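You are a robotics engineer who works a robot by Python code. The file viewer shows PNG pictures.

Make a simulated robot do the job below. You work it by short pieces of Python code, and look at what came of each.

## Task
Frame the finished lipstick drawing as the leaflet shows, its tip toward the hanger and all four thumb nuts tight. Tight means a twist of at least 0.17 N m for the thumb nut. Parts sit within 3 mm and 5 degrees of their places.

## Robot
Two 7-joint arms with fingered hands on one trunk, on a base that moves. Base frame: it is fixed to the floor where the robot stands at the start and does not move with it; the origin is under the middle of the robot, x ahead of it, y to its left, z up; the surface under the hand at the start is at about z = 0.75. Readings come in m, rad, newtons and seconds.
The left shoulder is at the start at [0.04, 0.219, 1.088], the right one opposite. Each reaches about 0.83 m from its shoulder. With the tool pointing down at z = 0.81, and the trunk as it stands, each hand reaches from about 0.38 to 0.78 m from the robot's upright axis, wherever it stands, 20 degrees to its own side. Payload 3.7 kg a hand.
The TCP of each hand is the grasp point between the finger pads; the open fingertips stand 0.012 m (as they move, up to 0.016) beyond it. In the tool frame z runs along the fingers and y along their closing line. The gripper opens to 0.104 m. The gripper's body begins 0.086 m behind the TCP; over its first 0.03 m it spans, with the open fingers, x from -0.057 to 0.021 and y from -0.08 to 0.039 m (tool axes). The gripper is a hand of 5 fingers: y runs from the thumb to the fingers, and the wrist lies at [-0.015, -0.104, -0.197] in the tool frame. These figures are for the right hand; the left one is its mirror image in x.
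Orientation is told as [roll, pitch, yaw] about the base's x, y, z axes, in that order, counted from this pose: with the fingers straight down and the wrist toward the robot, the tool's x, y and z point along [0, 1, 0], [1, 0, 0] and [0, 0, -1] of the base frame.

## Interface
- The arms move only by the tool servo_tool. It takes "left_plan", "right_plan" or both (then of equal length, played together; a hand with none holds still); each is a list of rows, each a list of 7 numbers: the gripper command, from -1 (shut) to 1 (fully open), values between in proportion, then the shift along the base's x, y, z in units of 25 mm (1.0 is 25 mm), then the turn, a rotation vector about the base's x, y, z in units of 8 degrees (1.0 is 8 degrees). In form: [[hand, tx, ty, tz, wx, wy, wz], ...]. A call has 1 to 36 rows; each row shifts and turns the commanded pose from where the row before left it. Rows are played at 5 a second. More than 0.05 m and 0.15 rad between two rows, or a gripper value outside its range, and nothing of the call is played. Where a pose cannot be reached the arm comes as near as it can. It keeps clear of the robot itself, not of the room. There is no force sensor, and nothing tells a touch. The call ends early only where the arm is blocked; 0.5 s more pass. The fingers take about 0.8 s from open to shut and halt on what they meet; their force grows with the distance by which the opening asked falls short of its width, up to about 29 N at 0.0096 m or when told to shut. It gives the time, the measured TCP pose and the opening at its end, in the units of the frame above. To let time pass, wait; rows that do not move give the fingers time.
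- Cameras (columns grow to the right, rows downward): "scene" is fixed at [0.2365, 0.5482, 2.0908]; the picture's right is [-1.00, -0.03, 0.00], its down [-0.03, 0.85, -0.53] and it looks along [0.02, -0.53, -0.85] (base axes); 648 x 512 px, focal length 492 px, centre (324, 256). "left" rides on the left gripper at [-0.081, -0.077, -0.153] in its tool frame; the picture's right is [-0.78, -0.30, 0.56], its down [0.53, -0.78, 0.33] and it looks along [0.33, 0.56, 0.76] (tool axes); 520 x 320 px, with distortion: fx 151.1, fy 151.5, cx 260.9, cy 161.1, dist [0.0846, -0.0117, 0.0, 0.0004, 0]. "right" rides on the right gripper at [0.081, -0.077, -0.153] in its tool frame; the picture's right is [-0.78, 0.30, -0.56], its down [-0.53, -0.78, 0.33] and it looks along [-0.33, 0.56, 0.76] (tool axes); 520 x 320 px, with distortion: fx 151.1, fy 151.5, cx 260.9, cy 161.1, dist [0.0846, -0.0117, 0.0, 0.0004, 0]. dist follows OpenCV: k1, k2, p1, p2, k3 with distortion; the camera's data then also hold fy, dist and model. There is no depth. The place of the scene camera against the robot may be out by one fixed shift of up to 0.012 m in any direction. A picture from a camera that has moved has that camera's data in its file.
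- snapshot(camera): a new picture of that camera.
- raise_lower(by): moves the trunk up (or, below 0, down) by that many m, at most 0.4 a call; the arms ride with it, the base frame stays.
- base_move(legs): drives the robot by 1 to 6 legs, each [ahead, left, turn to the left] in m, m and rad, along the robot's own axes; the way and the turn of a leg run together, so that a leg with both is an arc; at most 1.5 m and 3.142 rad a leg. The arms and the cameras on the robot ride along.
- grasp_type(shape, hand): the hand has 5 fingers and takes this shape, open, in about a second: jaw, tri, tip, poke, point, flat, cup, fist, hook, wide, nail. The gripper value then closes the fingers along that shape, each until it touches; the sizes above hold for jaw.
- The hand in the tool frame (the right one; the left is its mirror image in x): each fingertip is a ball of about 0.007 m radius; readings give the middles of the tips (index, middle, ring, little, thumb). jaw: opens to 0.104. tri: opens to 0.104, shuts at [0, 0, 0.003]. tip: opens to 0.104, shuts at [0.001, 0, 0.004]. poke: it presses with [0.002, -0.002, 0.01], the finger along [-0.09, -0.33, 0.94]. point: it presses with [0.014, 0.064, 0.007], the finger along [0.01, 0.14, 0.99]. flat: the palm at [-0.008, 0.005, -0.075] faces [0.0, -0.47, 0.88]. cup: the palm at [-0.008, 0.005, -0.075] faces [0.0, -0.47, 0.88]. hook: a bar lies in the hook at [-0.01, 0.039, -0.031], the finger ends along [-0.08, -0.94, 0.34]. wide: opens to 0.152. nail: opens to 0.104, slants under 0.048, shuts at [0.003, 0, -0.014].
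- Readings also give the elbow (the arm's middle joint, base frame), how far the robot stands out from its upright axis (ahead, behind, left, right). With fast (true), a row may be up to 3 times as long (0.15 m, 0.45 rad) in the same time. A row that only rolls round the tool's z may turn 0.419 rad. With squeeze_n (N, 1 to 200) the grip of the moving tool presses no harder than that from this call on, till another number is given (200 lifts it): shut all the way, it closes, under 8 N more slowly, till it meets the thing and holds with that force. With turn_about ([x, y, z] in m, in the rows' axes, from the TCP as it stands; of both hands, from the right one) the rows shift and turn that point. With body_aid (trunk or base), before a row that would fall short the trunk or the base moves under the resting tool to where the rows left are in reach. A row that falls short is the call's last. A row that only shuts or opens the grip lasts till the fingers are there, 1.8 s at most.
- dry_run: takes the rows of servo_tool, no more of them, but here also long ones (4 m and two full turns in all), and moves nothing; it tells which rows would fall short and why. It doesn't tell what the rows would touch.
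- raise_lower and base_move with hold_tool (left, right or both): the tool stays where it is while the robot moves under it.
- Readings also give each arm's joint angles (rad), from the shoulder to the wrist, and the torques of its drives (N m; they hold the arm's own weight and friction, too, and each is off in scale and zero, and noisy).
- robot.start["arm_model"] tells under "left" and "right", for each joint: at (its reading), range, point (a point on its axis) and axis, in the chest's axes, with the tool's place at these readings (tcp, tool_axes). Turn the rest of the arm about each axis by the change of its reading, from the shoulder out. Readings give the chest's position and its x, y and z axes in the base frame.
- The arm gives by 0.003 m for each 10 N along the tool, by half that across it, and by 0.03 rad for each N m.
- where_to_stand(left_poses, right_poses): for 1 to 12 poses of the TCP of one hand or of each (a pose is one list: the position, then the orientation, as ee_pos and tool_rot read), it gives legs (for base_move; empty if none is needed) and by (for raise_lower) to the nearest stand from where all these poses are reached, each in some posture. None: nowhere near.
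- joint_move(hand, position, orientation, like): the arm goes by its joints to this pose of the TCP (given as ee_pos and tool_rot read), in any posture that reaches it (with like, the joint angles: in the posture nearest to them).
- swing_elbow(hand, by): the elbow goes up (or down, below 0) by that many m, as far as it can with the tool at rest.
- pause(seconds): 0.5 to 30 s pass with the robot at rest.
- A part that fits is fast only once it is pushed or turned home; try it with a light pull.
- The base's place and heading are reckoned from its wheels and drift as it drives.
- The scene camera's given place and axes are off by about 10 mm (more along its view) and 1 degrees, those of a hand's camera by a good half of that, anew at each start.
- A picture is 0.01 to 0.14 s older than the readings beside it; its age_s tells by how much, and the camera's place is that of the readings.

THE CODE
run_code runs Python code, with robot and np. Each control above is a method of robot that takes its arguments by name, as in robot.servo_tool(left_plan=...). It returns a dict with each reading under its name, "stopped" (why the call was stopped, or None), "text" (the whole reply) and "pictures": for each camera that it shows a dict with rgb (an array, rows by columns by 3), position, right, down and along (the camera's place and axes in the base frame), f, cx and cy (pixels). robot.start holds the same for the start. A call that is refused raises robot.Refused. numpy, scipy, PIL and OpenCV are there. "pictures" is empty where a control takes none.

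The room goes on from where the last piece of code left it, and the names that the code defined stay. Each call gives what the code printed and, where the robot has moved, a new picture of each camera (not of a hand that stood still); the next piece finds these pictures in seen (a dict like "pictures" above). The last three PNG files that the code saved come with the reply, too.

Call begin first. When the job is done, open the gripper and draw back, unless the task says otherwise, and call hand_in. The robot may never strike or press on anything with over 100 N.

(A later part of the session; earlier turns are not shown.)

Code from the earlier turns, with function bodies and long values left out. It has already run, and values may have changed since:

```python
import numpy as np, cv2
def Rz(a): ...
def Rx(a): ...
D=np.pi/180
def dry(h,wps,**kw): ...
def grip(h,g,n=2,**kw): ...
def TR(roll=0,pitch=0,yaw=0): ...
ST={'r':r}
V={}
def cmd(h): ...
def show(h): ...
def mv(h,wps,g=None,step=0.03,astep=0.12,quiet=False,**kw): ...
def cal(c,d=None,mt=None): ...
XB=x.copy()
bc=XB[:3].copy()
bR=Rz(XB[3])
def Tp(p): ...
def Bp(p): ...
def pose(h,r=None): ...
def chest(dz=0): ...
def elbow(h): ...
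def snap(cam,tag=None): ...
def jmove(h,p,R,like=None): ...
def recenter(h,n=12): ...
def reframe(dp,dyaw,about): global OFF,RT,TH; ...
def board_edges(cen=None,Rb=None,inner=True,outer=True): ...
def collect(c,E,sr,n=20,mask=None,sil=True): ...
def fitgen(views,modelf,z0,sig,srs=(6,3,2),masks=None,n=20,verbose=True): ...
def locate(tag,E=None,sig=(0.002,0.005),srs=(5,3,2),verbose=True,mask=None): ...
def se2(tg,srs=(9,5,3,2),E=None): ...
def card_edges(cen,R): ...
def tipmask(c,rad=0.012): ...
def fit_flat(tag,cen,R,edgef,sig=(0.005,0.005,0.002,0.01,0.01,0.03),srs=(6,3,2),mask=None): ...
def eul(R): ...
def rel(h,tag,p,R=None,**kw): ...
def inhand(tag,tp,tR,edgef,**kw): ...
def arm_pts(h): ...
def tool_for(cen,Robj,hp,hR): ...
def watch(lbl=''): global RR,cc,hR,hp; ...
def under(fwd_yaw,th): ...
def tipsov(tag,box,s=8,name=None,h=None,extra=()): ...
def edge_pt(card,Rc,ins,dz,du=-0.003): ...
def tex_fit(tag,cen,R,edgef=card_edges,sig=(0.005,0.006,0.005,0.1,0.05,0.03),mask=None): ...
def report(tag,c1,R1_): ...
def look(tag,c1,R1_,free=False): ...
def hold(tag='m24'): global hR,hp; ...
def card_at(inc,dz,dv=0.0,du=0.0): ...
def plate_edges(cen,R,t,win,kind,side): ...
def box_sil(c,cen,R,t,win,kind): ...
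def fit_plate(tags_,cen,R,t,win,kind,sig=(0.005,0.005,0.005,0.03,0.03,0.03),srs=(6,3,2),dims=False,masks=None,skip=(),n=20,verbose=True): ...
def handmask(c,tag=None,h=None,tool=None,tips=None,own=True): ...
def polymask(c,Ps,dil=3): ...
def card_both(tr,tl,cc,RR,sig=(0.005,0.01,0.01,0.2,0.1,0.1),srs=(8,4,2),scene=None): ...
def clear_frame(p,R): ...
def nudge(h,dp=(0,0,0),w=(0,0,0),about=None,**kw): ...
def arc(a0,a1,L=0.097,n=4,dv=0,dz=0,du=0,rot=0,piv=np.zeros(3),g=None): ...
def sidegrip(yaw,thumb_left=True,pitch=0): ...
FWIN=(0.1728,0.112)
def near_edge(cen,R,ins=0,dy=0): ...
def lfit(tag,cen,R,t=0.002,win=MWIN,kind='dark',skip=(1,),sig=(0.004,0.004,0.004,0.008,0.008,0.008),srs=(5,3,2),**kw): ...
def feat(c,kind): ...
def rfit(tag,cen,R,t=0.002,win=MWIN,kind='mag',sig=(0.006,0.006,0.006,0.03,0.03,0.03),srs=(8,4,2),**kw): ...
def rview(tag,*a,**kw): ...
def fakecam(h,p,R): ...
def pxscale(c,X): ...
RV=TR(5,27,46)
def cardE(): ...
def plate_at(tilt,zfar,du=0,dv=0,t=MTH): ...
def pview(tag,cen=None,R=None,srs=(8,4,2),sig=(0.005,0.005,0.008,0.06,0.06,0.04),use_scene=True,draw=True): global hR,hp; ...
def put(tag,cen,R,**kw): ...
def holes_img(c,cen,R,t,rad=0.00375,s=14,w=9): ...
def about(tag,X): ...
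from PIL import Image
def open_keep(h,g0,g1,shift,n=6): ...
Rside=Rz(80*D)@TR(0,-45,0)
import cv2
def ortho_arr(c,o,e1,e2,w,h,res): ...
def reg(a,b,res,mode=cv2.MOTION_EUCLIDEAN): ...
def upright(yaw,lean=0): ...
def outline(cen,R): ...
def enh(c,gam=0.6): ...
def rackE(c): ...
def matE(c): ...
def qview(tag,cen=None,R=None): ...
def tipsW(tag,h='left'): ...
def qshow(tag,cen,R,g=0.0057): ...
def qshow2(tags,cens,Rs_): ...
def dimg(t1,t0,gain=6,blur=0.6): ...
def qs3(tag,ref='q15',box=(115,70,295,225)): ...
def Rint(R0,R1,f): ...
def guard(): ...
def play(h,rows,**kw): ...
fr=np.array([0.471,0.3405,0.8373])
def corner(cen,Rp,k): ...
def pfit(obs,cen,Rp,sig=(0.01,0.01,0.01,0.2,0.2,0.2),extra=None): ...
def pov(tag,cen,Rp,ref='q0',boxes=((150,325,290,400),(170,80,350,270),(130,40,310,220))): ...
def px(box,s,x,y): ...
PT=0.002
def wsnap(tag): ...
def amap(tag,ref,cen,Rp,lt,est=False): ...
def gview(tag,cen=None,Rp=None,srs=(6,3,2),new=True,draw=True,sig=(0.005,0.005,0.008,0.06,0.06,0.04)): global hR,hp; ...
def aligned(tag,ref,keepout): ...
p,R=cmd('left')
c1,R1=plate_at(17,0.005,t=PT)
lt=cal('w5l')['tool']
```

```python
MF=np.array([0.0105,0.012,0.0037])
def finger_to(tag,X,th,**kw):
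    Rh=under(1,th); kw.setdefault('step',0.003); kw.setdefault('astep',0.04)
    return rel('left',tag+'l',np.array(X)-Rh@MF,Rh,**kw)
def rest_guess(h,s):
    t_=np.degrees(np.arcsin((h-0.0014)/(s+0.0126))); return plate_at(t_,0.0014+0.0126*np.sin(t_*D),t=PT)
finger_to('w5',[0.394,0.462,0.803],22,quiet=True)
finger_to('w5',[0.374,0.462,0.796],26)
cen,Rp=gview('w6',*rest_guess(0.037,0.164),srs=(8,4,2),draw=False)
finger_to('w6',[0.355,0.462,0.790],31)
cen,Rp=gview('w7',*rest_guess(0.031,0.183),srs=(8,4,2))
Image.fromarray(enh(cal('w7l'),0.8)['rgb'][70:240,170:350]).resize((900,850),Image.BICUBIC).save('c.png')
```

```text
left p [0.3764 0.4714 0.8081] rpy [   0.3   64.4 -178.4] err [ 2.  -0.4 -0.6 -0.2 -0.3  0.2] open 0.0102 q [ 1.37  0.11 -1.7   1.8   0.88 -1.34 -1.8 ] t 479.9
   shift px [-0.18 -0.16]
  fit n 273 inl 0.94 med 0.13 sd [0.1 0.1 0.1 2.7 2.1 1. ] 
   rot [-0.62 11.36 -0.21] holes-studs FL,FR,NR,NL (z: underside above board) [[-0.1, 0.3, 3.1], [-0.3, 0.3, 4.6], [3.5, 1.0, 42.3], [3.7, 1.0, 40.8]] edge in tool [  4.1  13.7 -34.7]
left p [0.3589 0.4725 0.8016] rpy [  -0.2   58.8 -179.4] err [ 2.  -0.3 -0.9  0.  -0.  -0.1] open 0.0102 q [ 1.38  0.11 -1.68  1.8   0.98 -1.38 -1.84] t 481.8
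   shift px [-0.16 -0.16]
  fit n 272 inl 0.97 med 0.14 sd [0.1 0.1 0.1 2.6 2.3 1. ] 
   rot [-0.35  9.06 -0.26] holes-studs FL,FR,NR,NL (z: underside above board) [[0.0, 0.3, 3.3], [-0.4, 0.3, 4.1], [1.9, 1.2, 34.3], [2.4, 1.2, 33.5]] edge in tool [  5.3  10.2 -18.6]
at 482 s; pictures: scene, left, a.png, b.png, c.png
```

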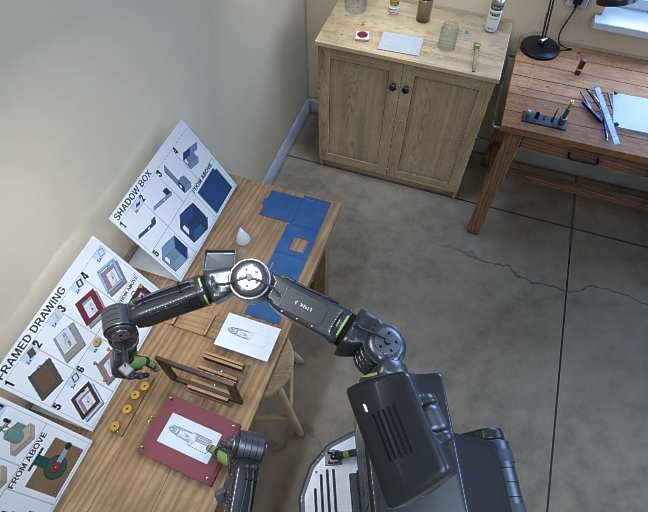

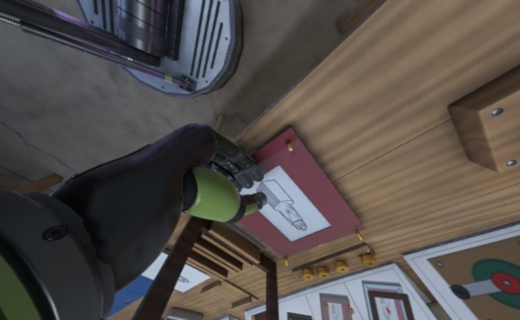

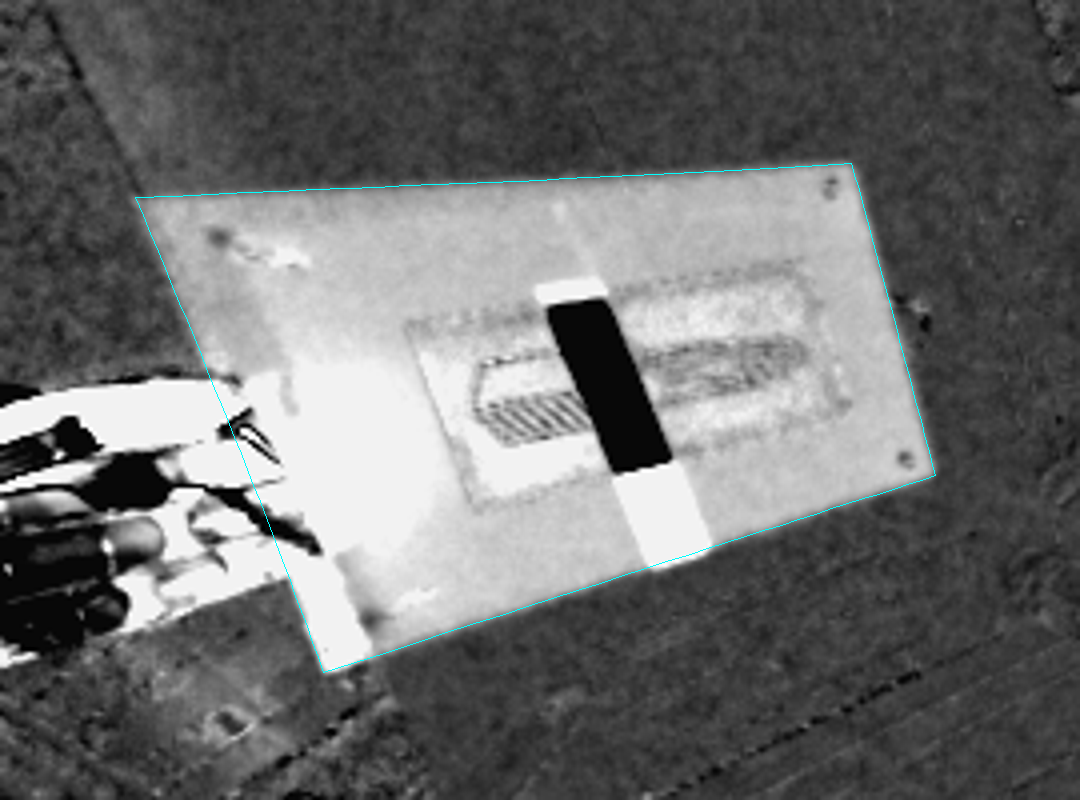

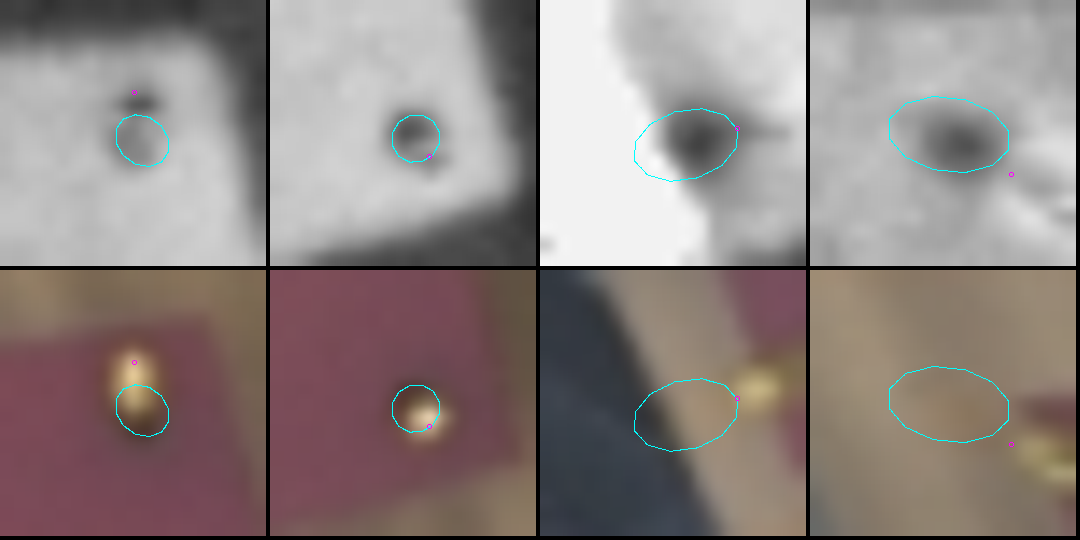

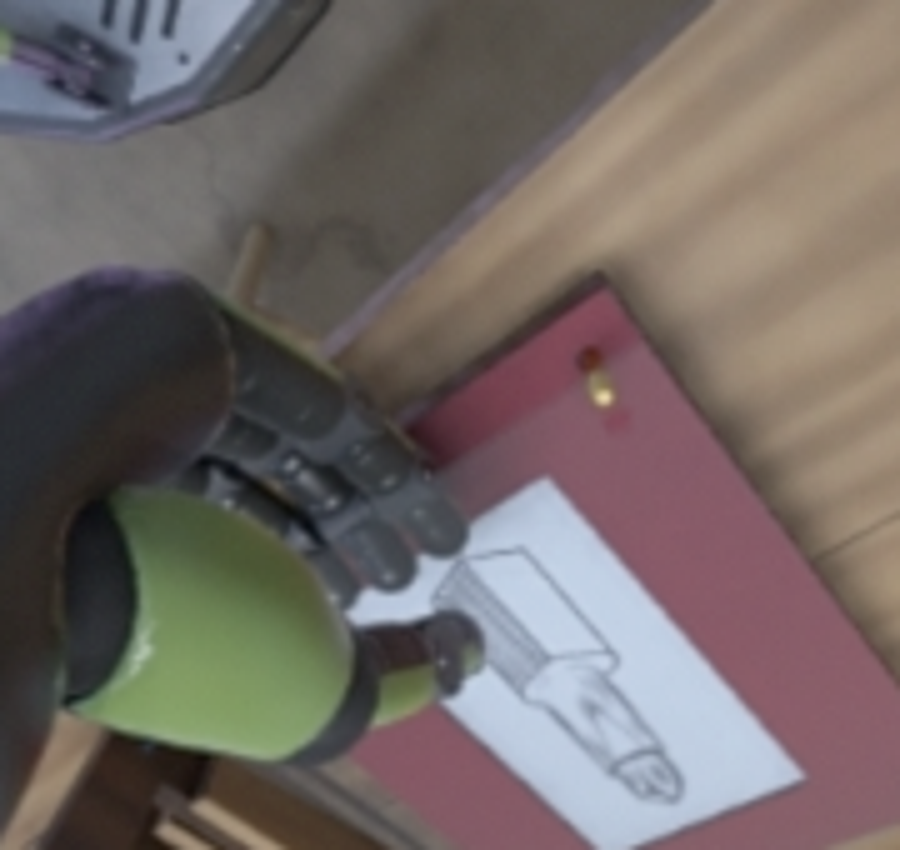

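```python
finger_to('w7',[0.346,0.4605,0.7845],31,step=0.002)
cen,Rp=gview('w8',*rest_guess(0.027,0.192),srs=(6,3,2))
Image.fromarray(enh(cal('w8l'),0.8)['rgb'][90:230,200:340]).resize((840,840),Image.BICUBIC).save('c.png')
```

```text
left p [0.35   0.4731 0.7967] rpy [  -0.2   58.8 -179.4] err [ 2.2  1.9 -0.4  0.1  0.2 -0.3] open 0.0102 q [ 1.37  0.12 -1.7   1.83  0.96 -1.38 -1.81] t 483.5
   shift px [-0.13 -0.2 ]
  fit n 277 inl 0.97 med 0.16 sd [0.1 0.1 0.1 2.6 2.3 0.9] 
   rot [-0.23  7.15 -0.02] holes-studs FL,FR,NR,NL (z: underside above board) [[0.1, 0.3, 2.2], [0.1, 0.3, 2.7], [1.6, 0.3, 26.6], [1.6, 0.3, 26.0]] edge in tool [  5.9   8.3 -10.1]
at 483 s; pictures: scene, left, a.png, b.png, c.png
```

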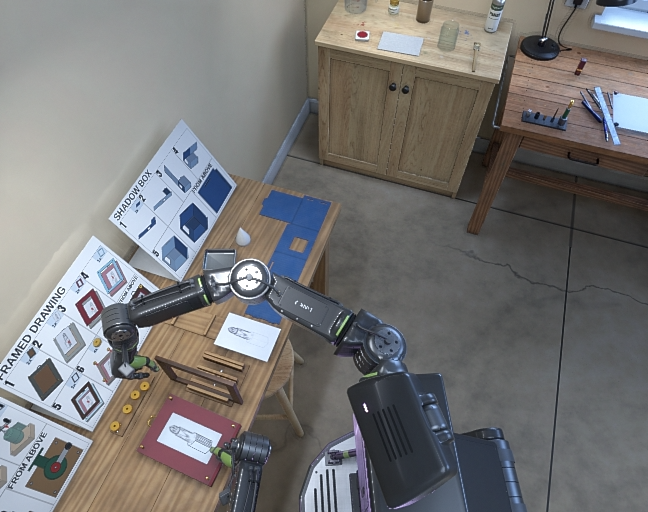

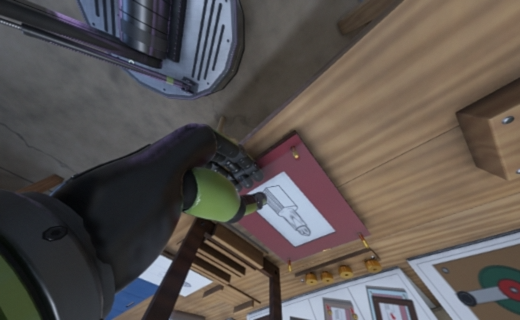

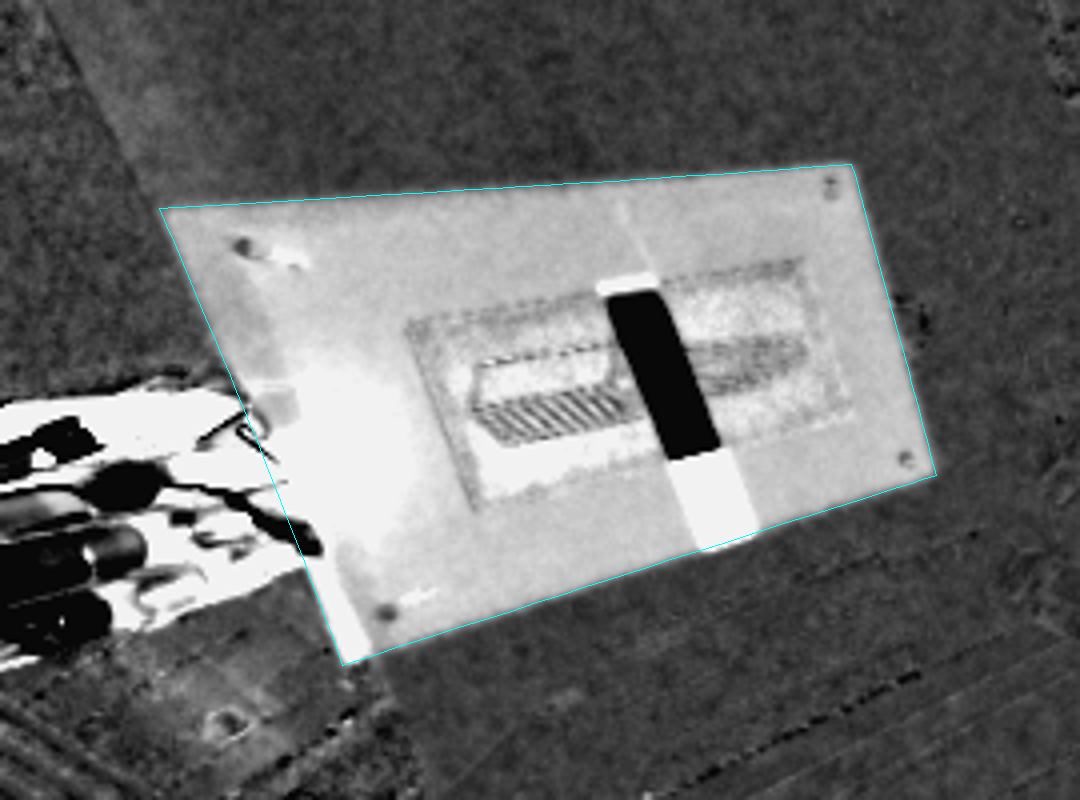

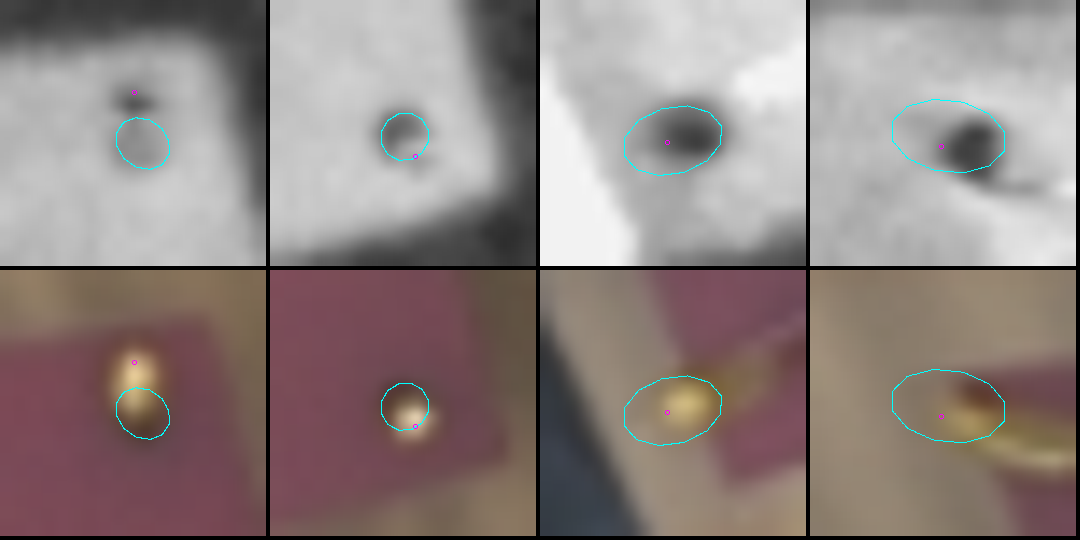

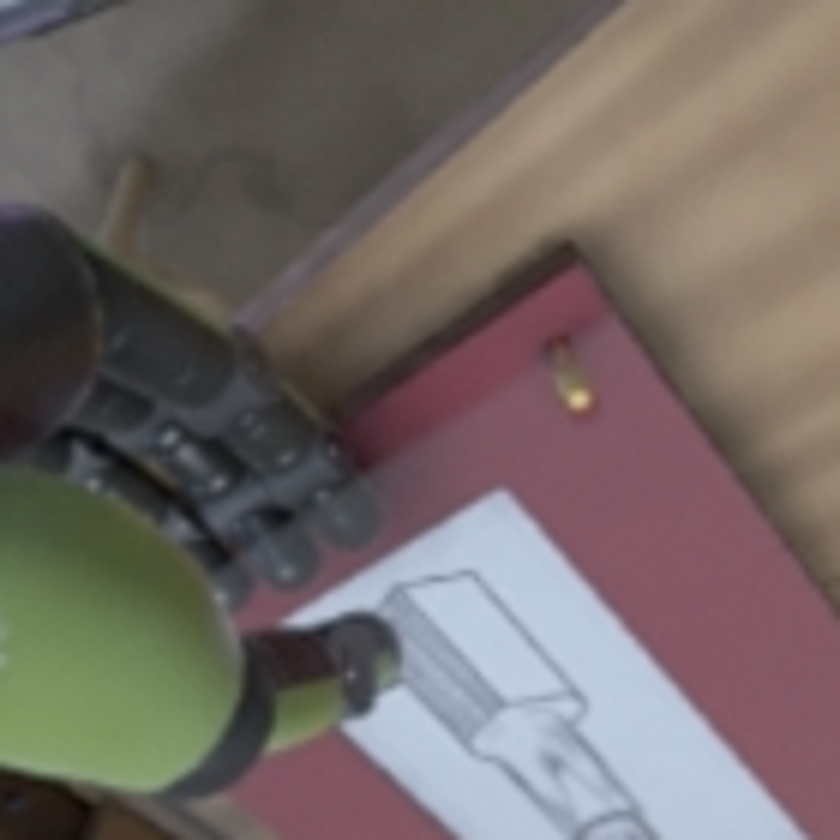

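```python
finger_to('w8',[0.340,0.462,0.7785],36,step=0.0015,astep=0.025)
cen,Rp=gview('w9',*rest_guess(0.021,0.198),srs=(6,3,2))
Image.fromarray(enh(cal('w9l'),0.8)['rgb'][90:230,200:340]).resize((840,840),Image.BICUBIC).save('c.png')
```

```text
left p [0.345  0.4716 0.789 ] rpy [   0.4   54.  -178.6] err [ 2.2 -0.  -1.6 -0.2  0.  -0.1] open 0.0101 q [ 1.36  0.11 -1.68  1.78  1.06 -1.4  -1.86] t 485.1
   shift px [-0.13 -0.21]
  fit n 268 inl 0.95 med 0.14 sd [0.1 0.1 0.2 2.6 2.7 0.9] 
   rot [-1.08  4.91 -0.1 ] holes-studs FL,FR,NR,NL (z: underside above board) [[-0.8, 0.7, 2.0], [-0.9, 0.7, 4.5], [-0.2, 1.0, 20.9], [-0.1, 1.0, 18.4]] edge in tool [ 4.7  7.3 -6.7]
at 485 s; pictures: scene, left, a.png, b.png, c.png
```

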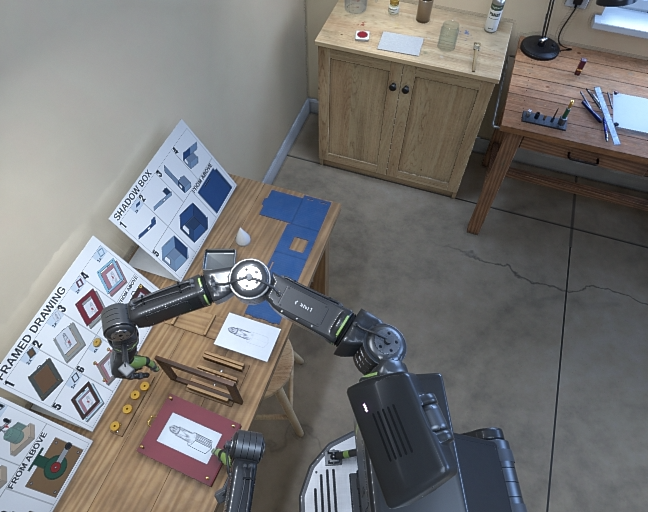

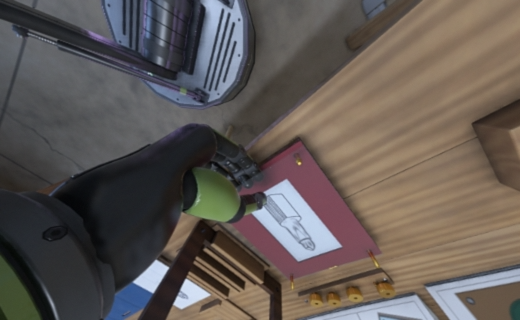

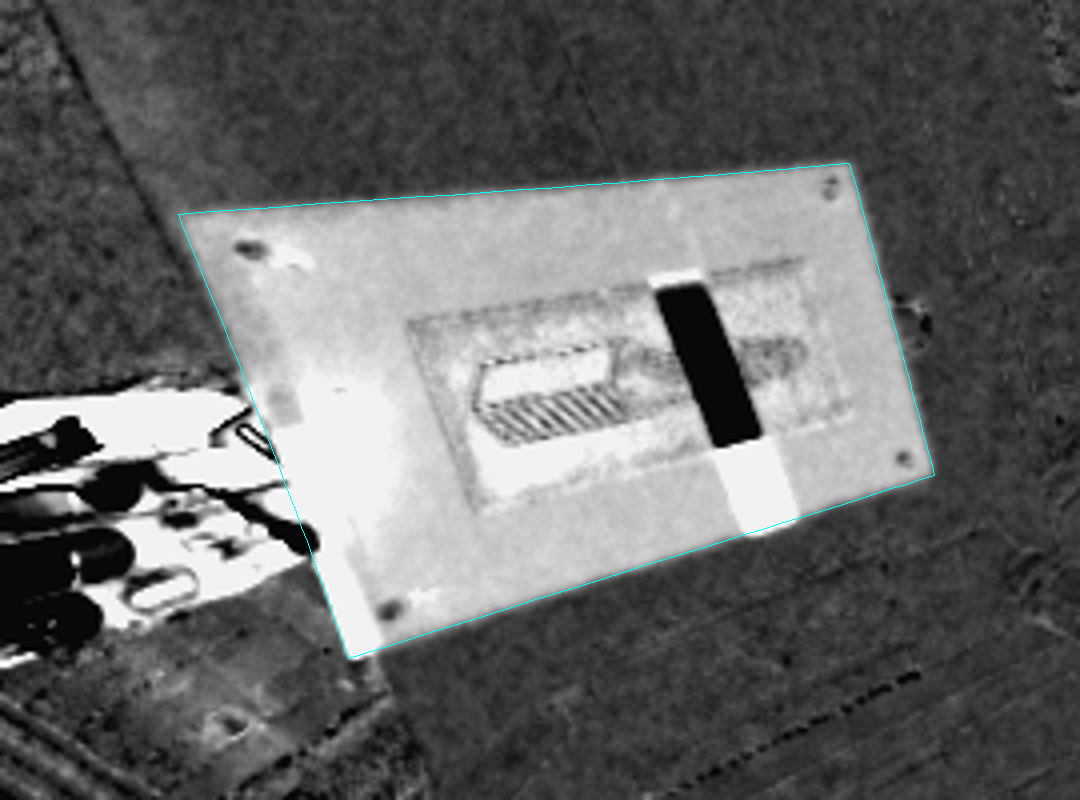

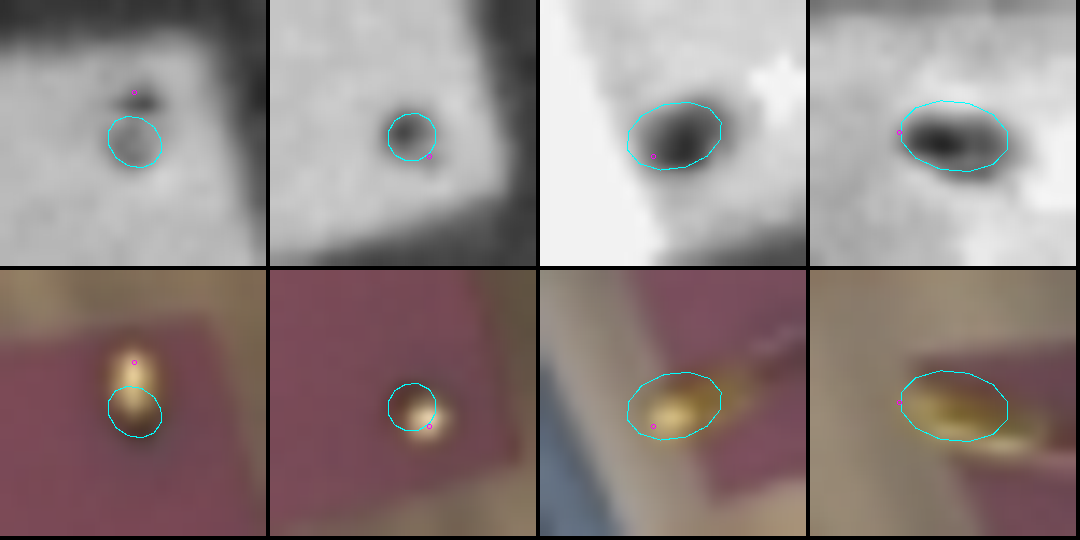

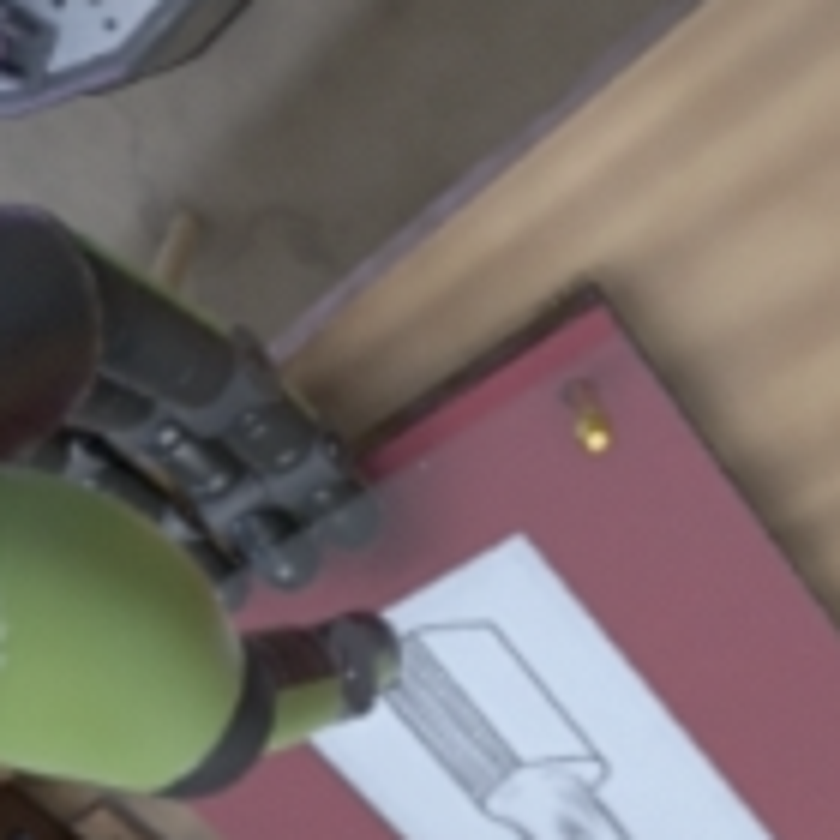

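```python
finger_to('w9',[0.334,0.462,0.7758],43,step=0.0015,astep=0.025)
cen,Rp=gview('w10',*rest_guess(0.017,0.204),srs=(6,3,2),draw=False)
finger_to('w10',[0.321,0.462,0.7750],43,step=0.0008)
cen,Rp=gview('w11',*rest_guess(0.008,0.204),srs=(10,5,2))
Image.fromarray(enh(cal('w11l'),0.8)['rgb'][90:230,200:340]).resize((840,840),Image.BICUBIC).save('c.png')
```

```text
left p [0.3398 0.4731 0.7877] rpy [   0.    47.  -178.9] err [ 1.6  0.4 -0.2 -0.1  0.   0.1] open 0.0103 q [ 1.37  0.09 -1.65  1.71  1.2  -1.44 -1.94] t 486.5
   shift px [-0.07 -0.17]
  fit n 259 inl 0.95 med 0.14 sd [0.1 0.1 0.2 2.6 3.  1. ] 
   rot [-1.36  4.4  -0.23] holes-studs FL,FR,NR,NL (z: underside above board) [[-0.3, 0.6, 1.0], [-0.6, 0.6, 4.2], [-0.0, 1.4, 18.9], [0.3, 1.4, 15.7]] edge in tool [ 5.6  4.9 -1.7]
left p [0.328  0.4742 0.7862] rpy [   0.1   47.1 -178.8] err [ 2.6  1.8 -0.2 -0.1 -0.1  0.2] open 0.0103 q [ 1.37  0.1  -1.65  1.76  1.18 -1.45 -1.91] t 489.8
   shift px [-0.11 -0.19]
  fit n 274 inl 0.95 med 0.16 sd [0.1 0.1 0.2 2.6 2.9 0.9] 
   rot [-1.05  4.24 -0.27] holes-studs FL,FR,NR,NL (z: underside above board) [[-0.3, 0.6, 1.6], [-0.7, 0.6, 4.1], [-0.2, 1.5, 18.3], [0.3, 1.5, 15.8]] edge in tool [ 6.2 -4.2  6.3]
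at 490 s; pictures: scene, left, a.png, b.png, c.png
```

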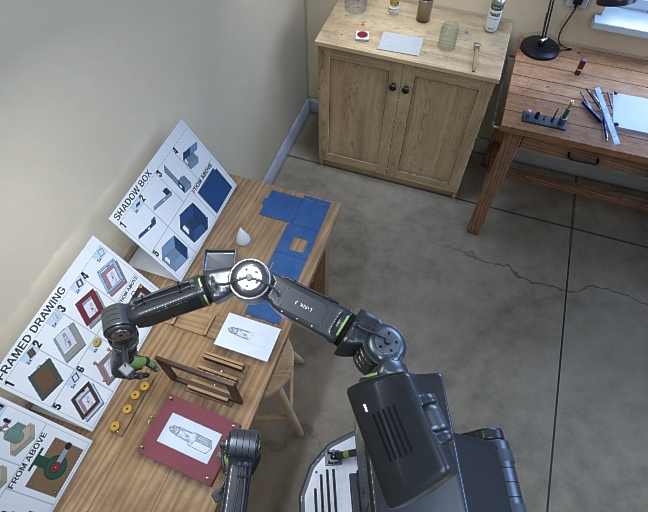

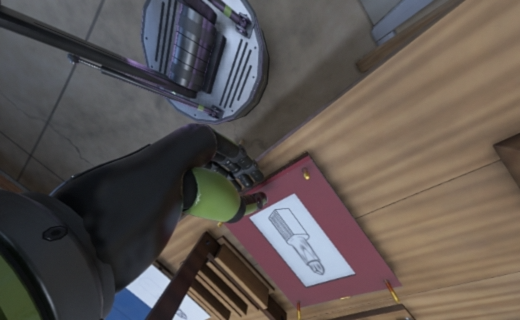

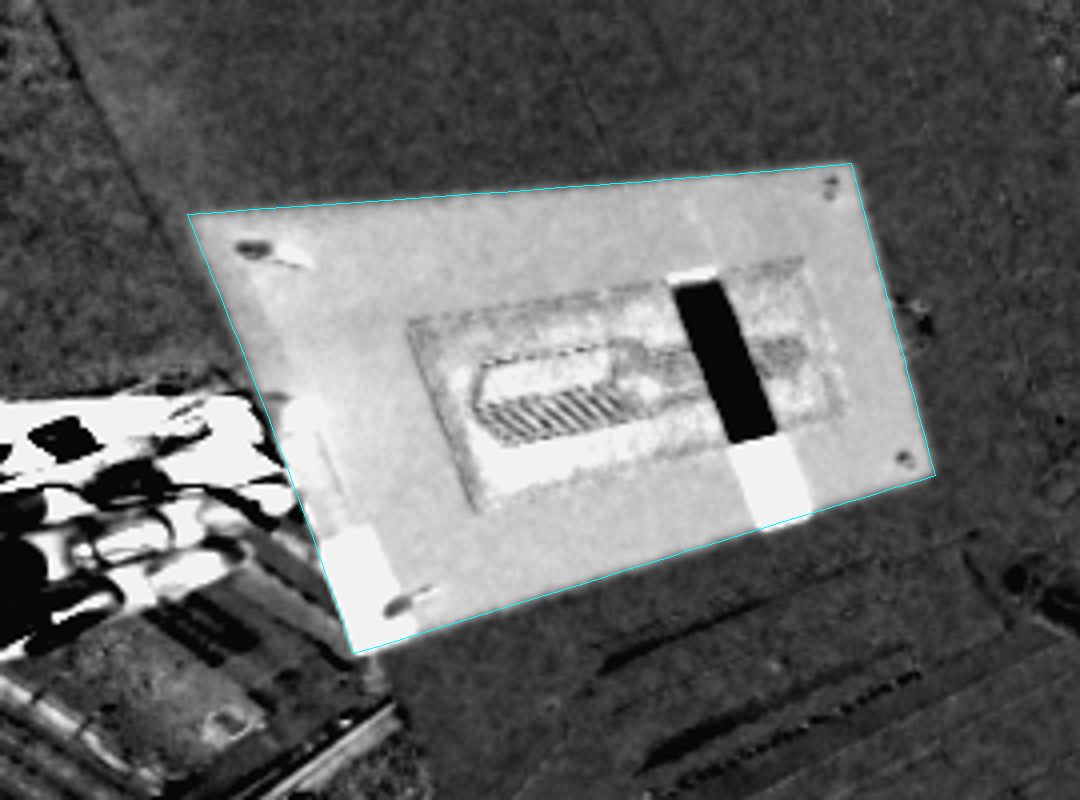

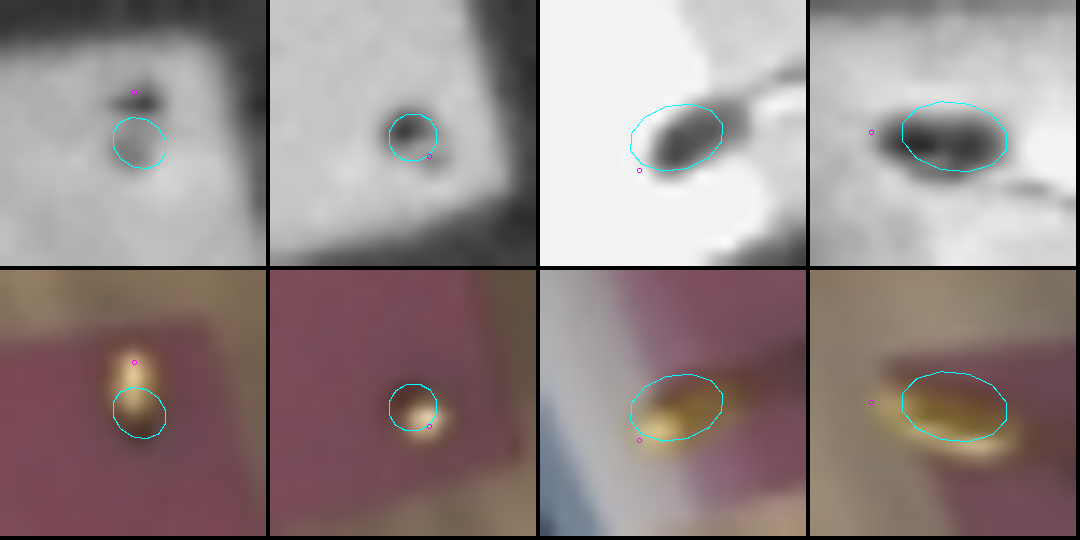

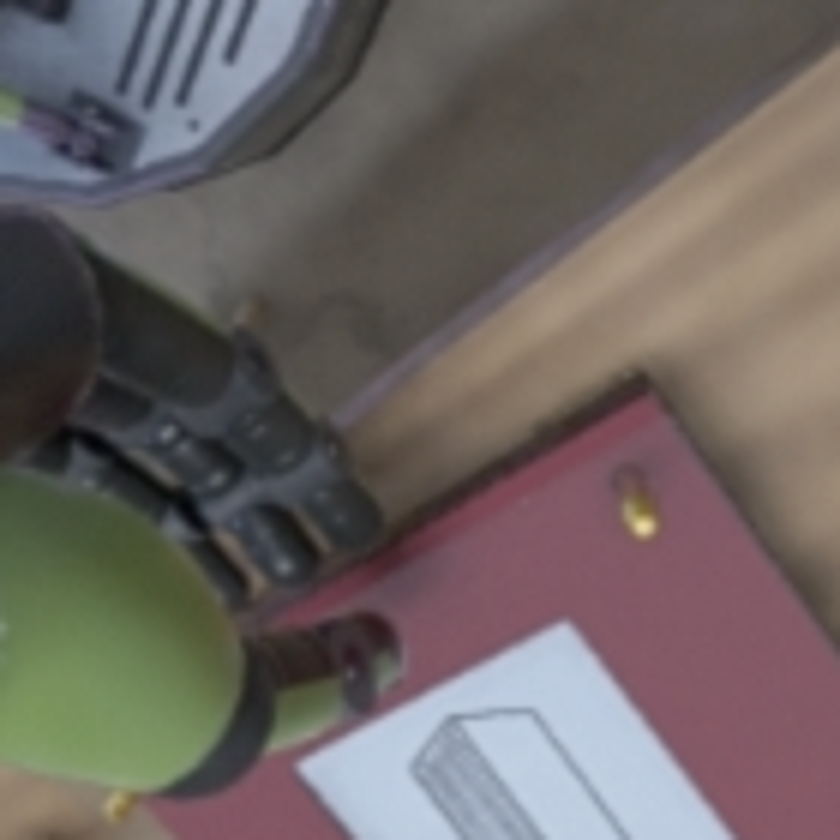

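```python
p,R=cmd('left')
mv('left',[(p+[-0.008,0,0.005],R),(p+[-0.012,0,0.04],R),([0.343,0.472,0.825],under(0,70))],step=0.015,astep=0.08,quiet=True)
grip('left',-0.95,2,squeeze_n=10)
mv('left',[([0.344,0.472,0.803],under(0,70))],step=0.008,quiet=True)
mv('left',[([0.344,0.4705,0.792],under(0,70))],step=0.0015)
cen,Rp=gview('w12',*rest_guess(0.008,0.204),srs=(10,5,2))
Image.fromarray(enh(cal('w12l'),0.8)['rgb'][90:230,200:340]).resize((840,840),Image.BICUBIC).save('c.png')
```

```text
left p [0.3451 0.4701 0.8234] rpy [   0.    19.9 -179.7] err [ 2.1 -1.9 -1.6 -0.   0.1  0.3] open 0.0016 q [ 1.48 -0.12 -1.58  1.18  1.7  -1.74 -2.29] t 493.6
left p [0.3477 0.4708 0.7897] rpy [   0.    19.9 -179.7] err [ 3.7  0.3 -2.3 -0.   0.1  0.3] open 0.0018 q [ 1.42 -0.13 -1.61  1.15  1.66 -1.7  -2.32] t 496.4
   shift px [-0.05 -0.15]
  fit n 223 inl 0.84 med 0.26 sd [0.1 0.1 0.2 2.9 3.  1. ] 
   rot [ 0.29 -0.28  0.05] holes-studs FL,FR,NR,NL (z: underside above board) [[-0.1, 0.4, 4.5], [-0.0, 0.4, 3.9], [-0.0, 0.2, 2.9], [-0.1, 0.2, 3.6]] edge in tool [ 4.8 18.  15.3]
at 496 s; pictures: scene, left, a.png, b.png, c.png
```

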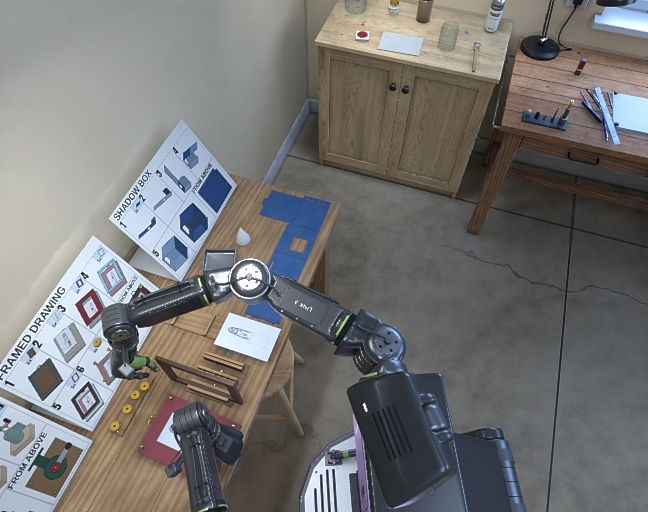

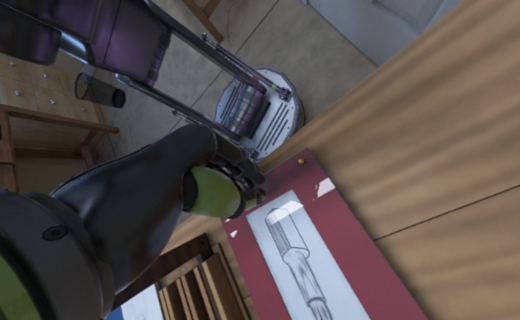

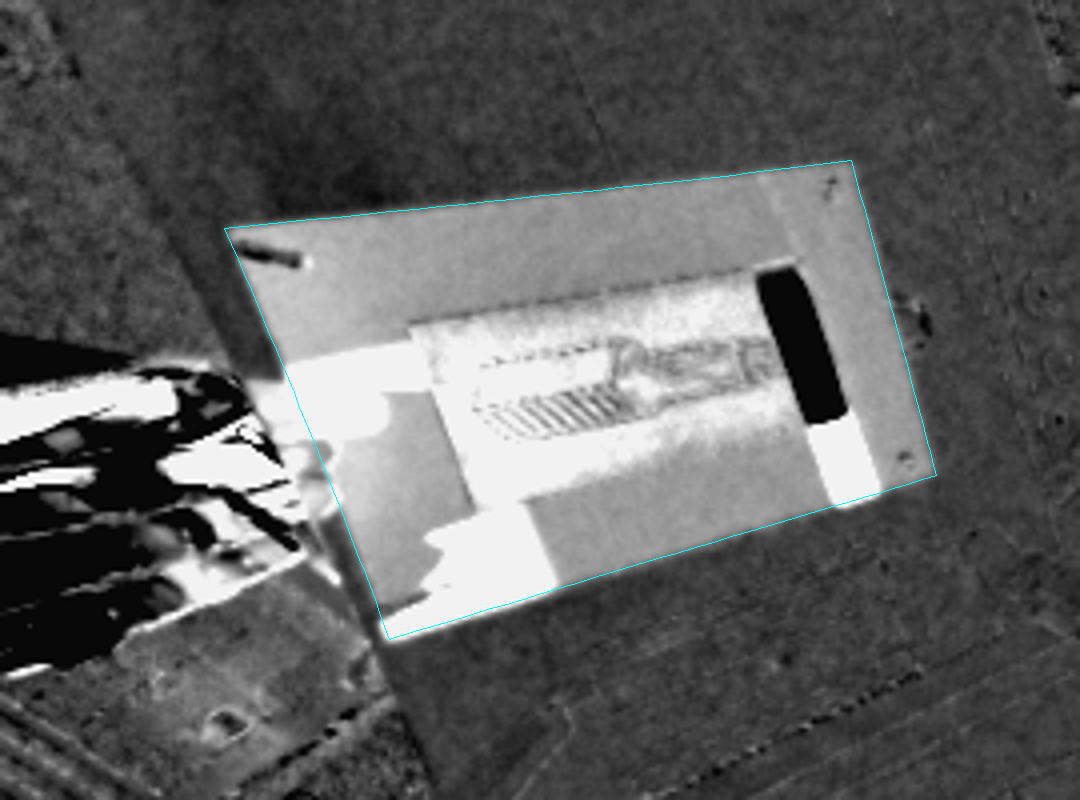

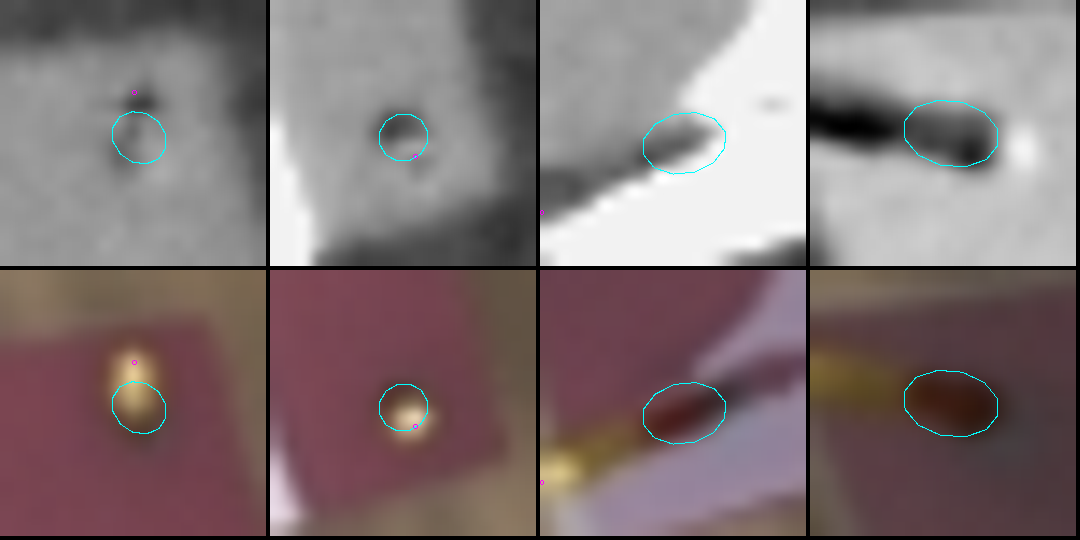

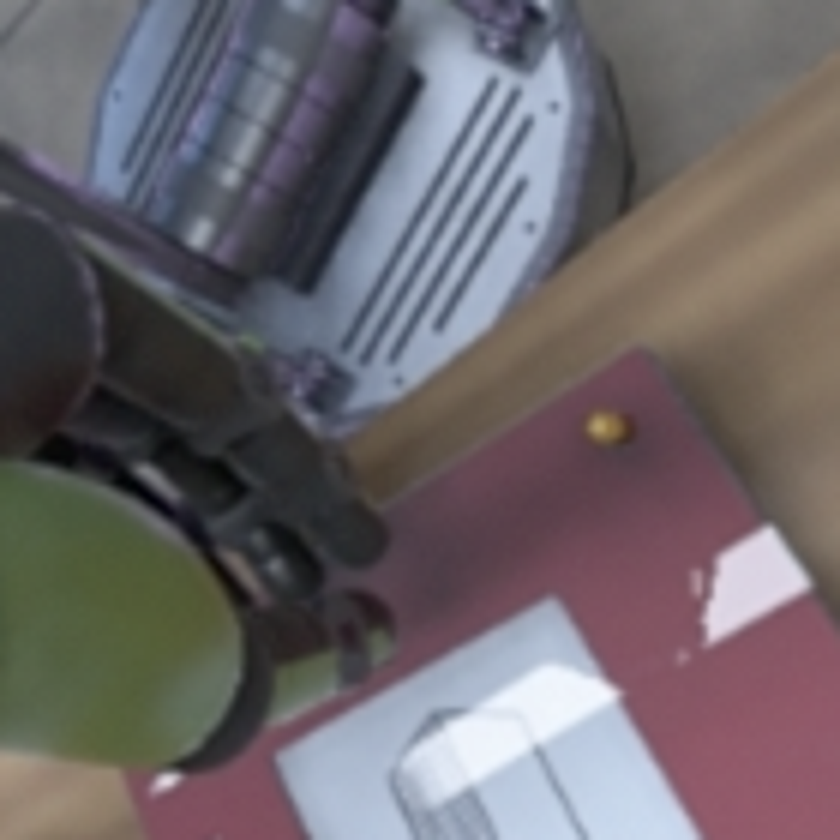

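```python
mv('left',[([0.338,0.471,0.83],under(0,70)),([0.29,0.50,0.87],under(0,45)),([0.26,0.53,0.88],under(0,25))],step=0.03,astep=0.1)
cen,Rp=gview('w13',*plate_at(0,0.003,t=PT))
pane_c,pane_R=cen.copy(),Rp.copy()
Image.fromarray(V['w13']['rgb']).resize((1560,960),Image.BICUBIC).save('c.png')
Rg=Rz(4.4*D)@Rx(90*D)@TR(0,0,0); print(np.round(Rg,3))
xf=Rz(4.4*D)@[1,0,0]; nf=Rz(4.4*D)@[0,1,0]
barc=fr-xf*(XB[4]+FWIN[0])/4; print(barc)
pgr=barc+[0,0,0.008]-nf*0.003
wg=[([0.570,0.385,1.0],RV),([0.53,0.27,1.02],Rz(60*D)@TR(0,-10,0)),([0.43,0.20,0.98],Rint(Rside,Rg,0.5)),(pgr-nf*0.09+[0,0,0.04],Rg),(pgr-nf*0.05,Rg)]
print(dry('right',wg[:3]))
```

```text
left p [0.2634 0.5313 0.8778] rpy [   0.6   64.9 -179.6] err [ 3.4  1.3 -2.2 -0.2  0.1 -0.1] open 0.0018 q [ 1.53  0.42 -1.66  2.34  0.98 -1.47 -1.66] t 499.2
   shift px [ 0.05 -0.01]
  fit n 320 inl 0.86 med 0.29 sd [0.1 0.1 0.2 2.8 2.4 1. ] 
   rot [ 0.15 -0.97 -0.08] holes-studs FL,FR,NR,NL (z: underside above board) [[-0.4, 0.3, 5.2], [-0.6, 0.3, 4.9], [-0.6, 0.5, 1.6], [-0.4, 0.5, 2.0]] edge in tool [ 64.1  69.4 112. ]
[[-0.     0.997 -0.077]
 [ 0.     0.077  0.997]
 [ 1.     0.    -0.   ]]
[0.3739 0.333  0.8373]
every row is in reach
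right fingertips at the last pose, as now bent (base frame): [[0.485, 0.035, 0.987], [0.462, -0.015, 0.992], [0.467, -0.032, 0.982], [0.471, -0.042, 0.977], [0.459, 0.031, 0.97]]
at 499 s; pictures: scene, left, a.png, b.png, c.png
```

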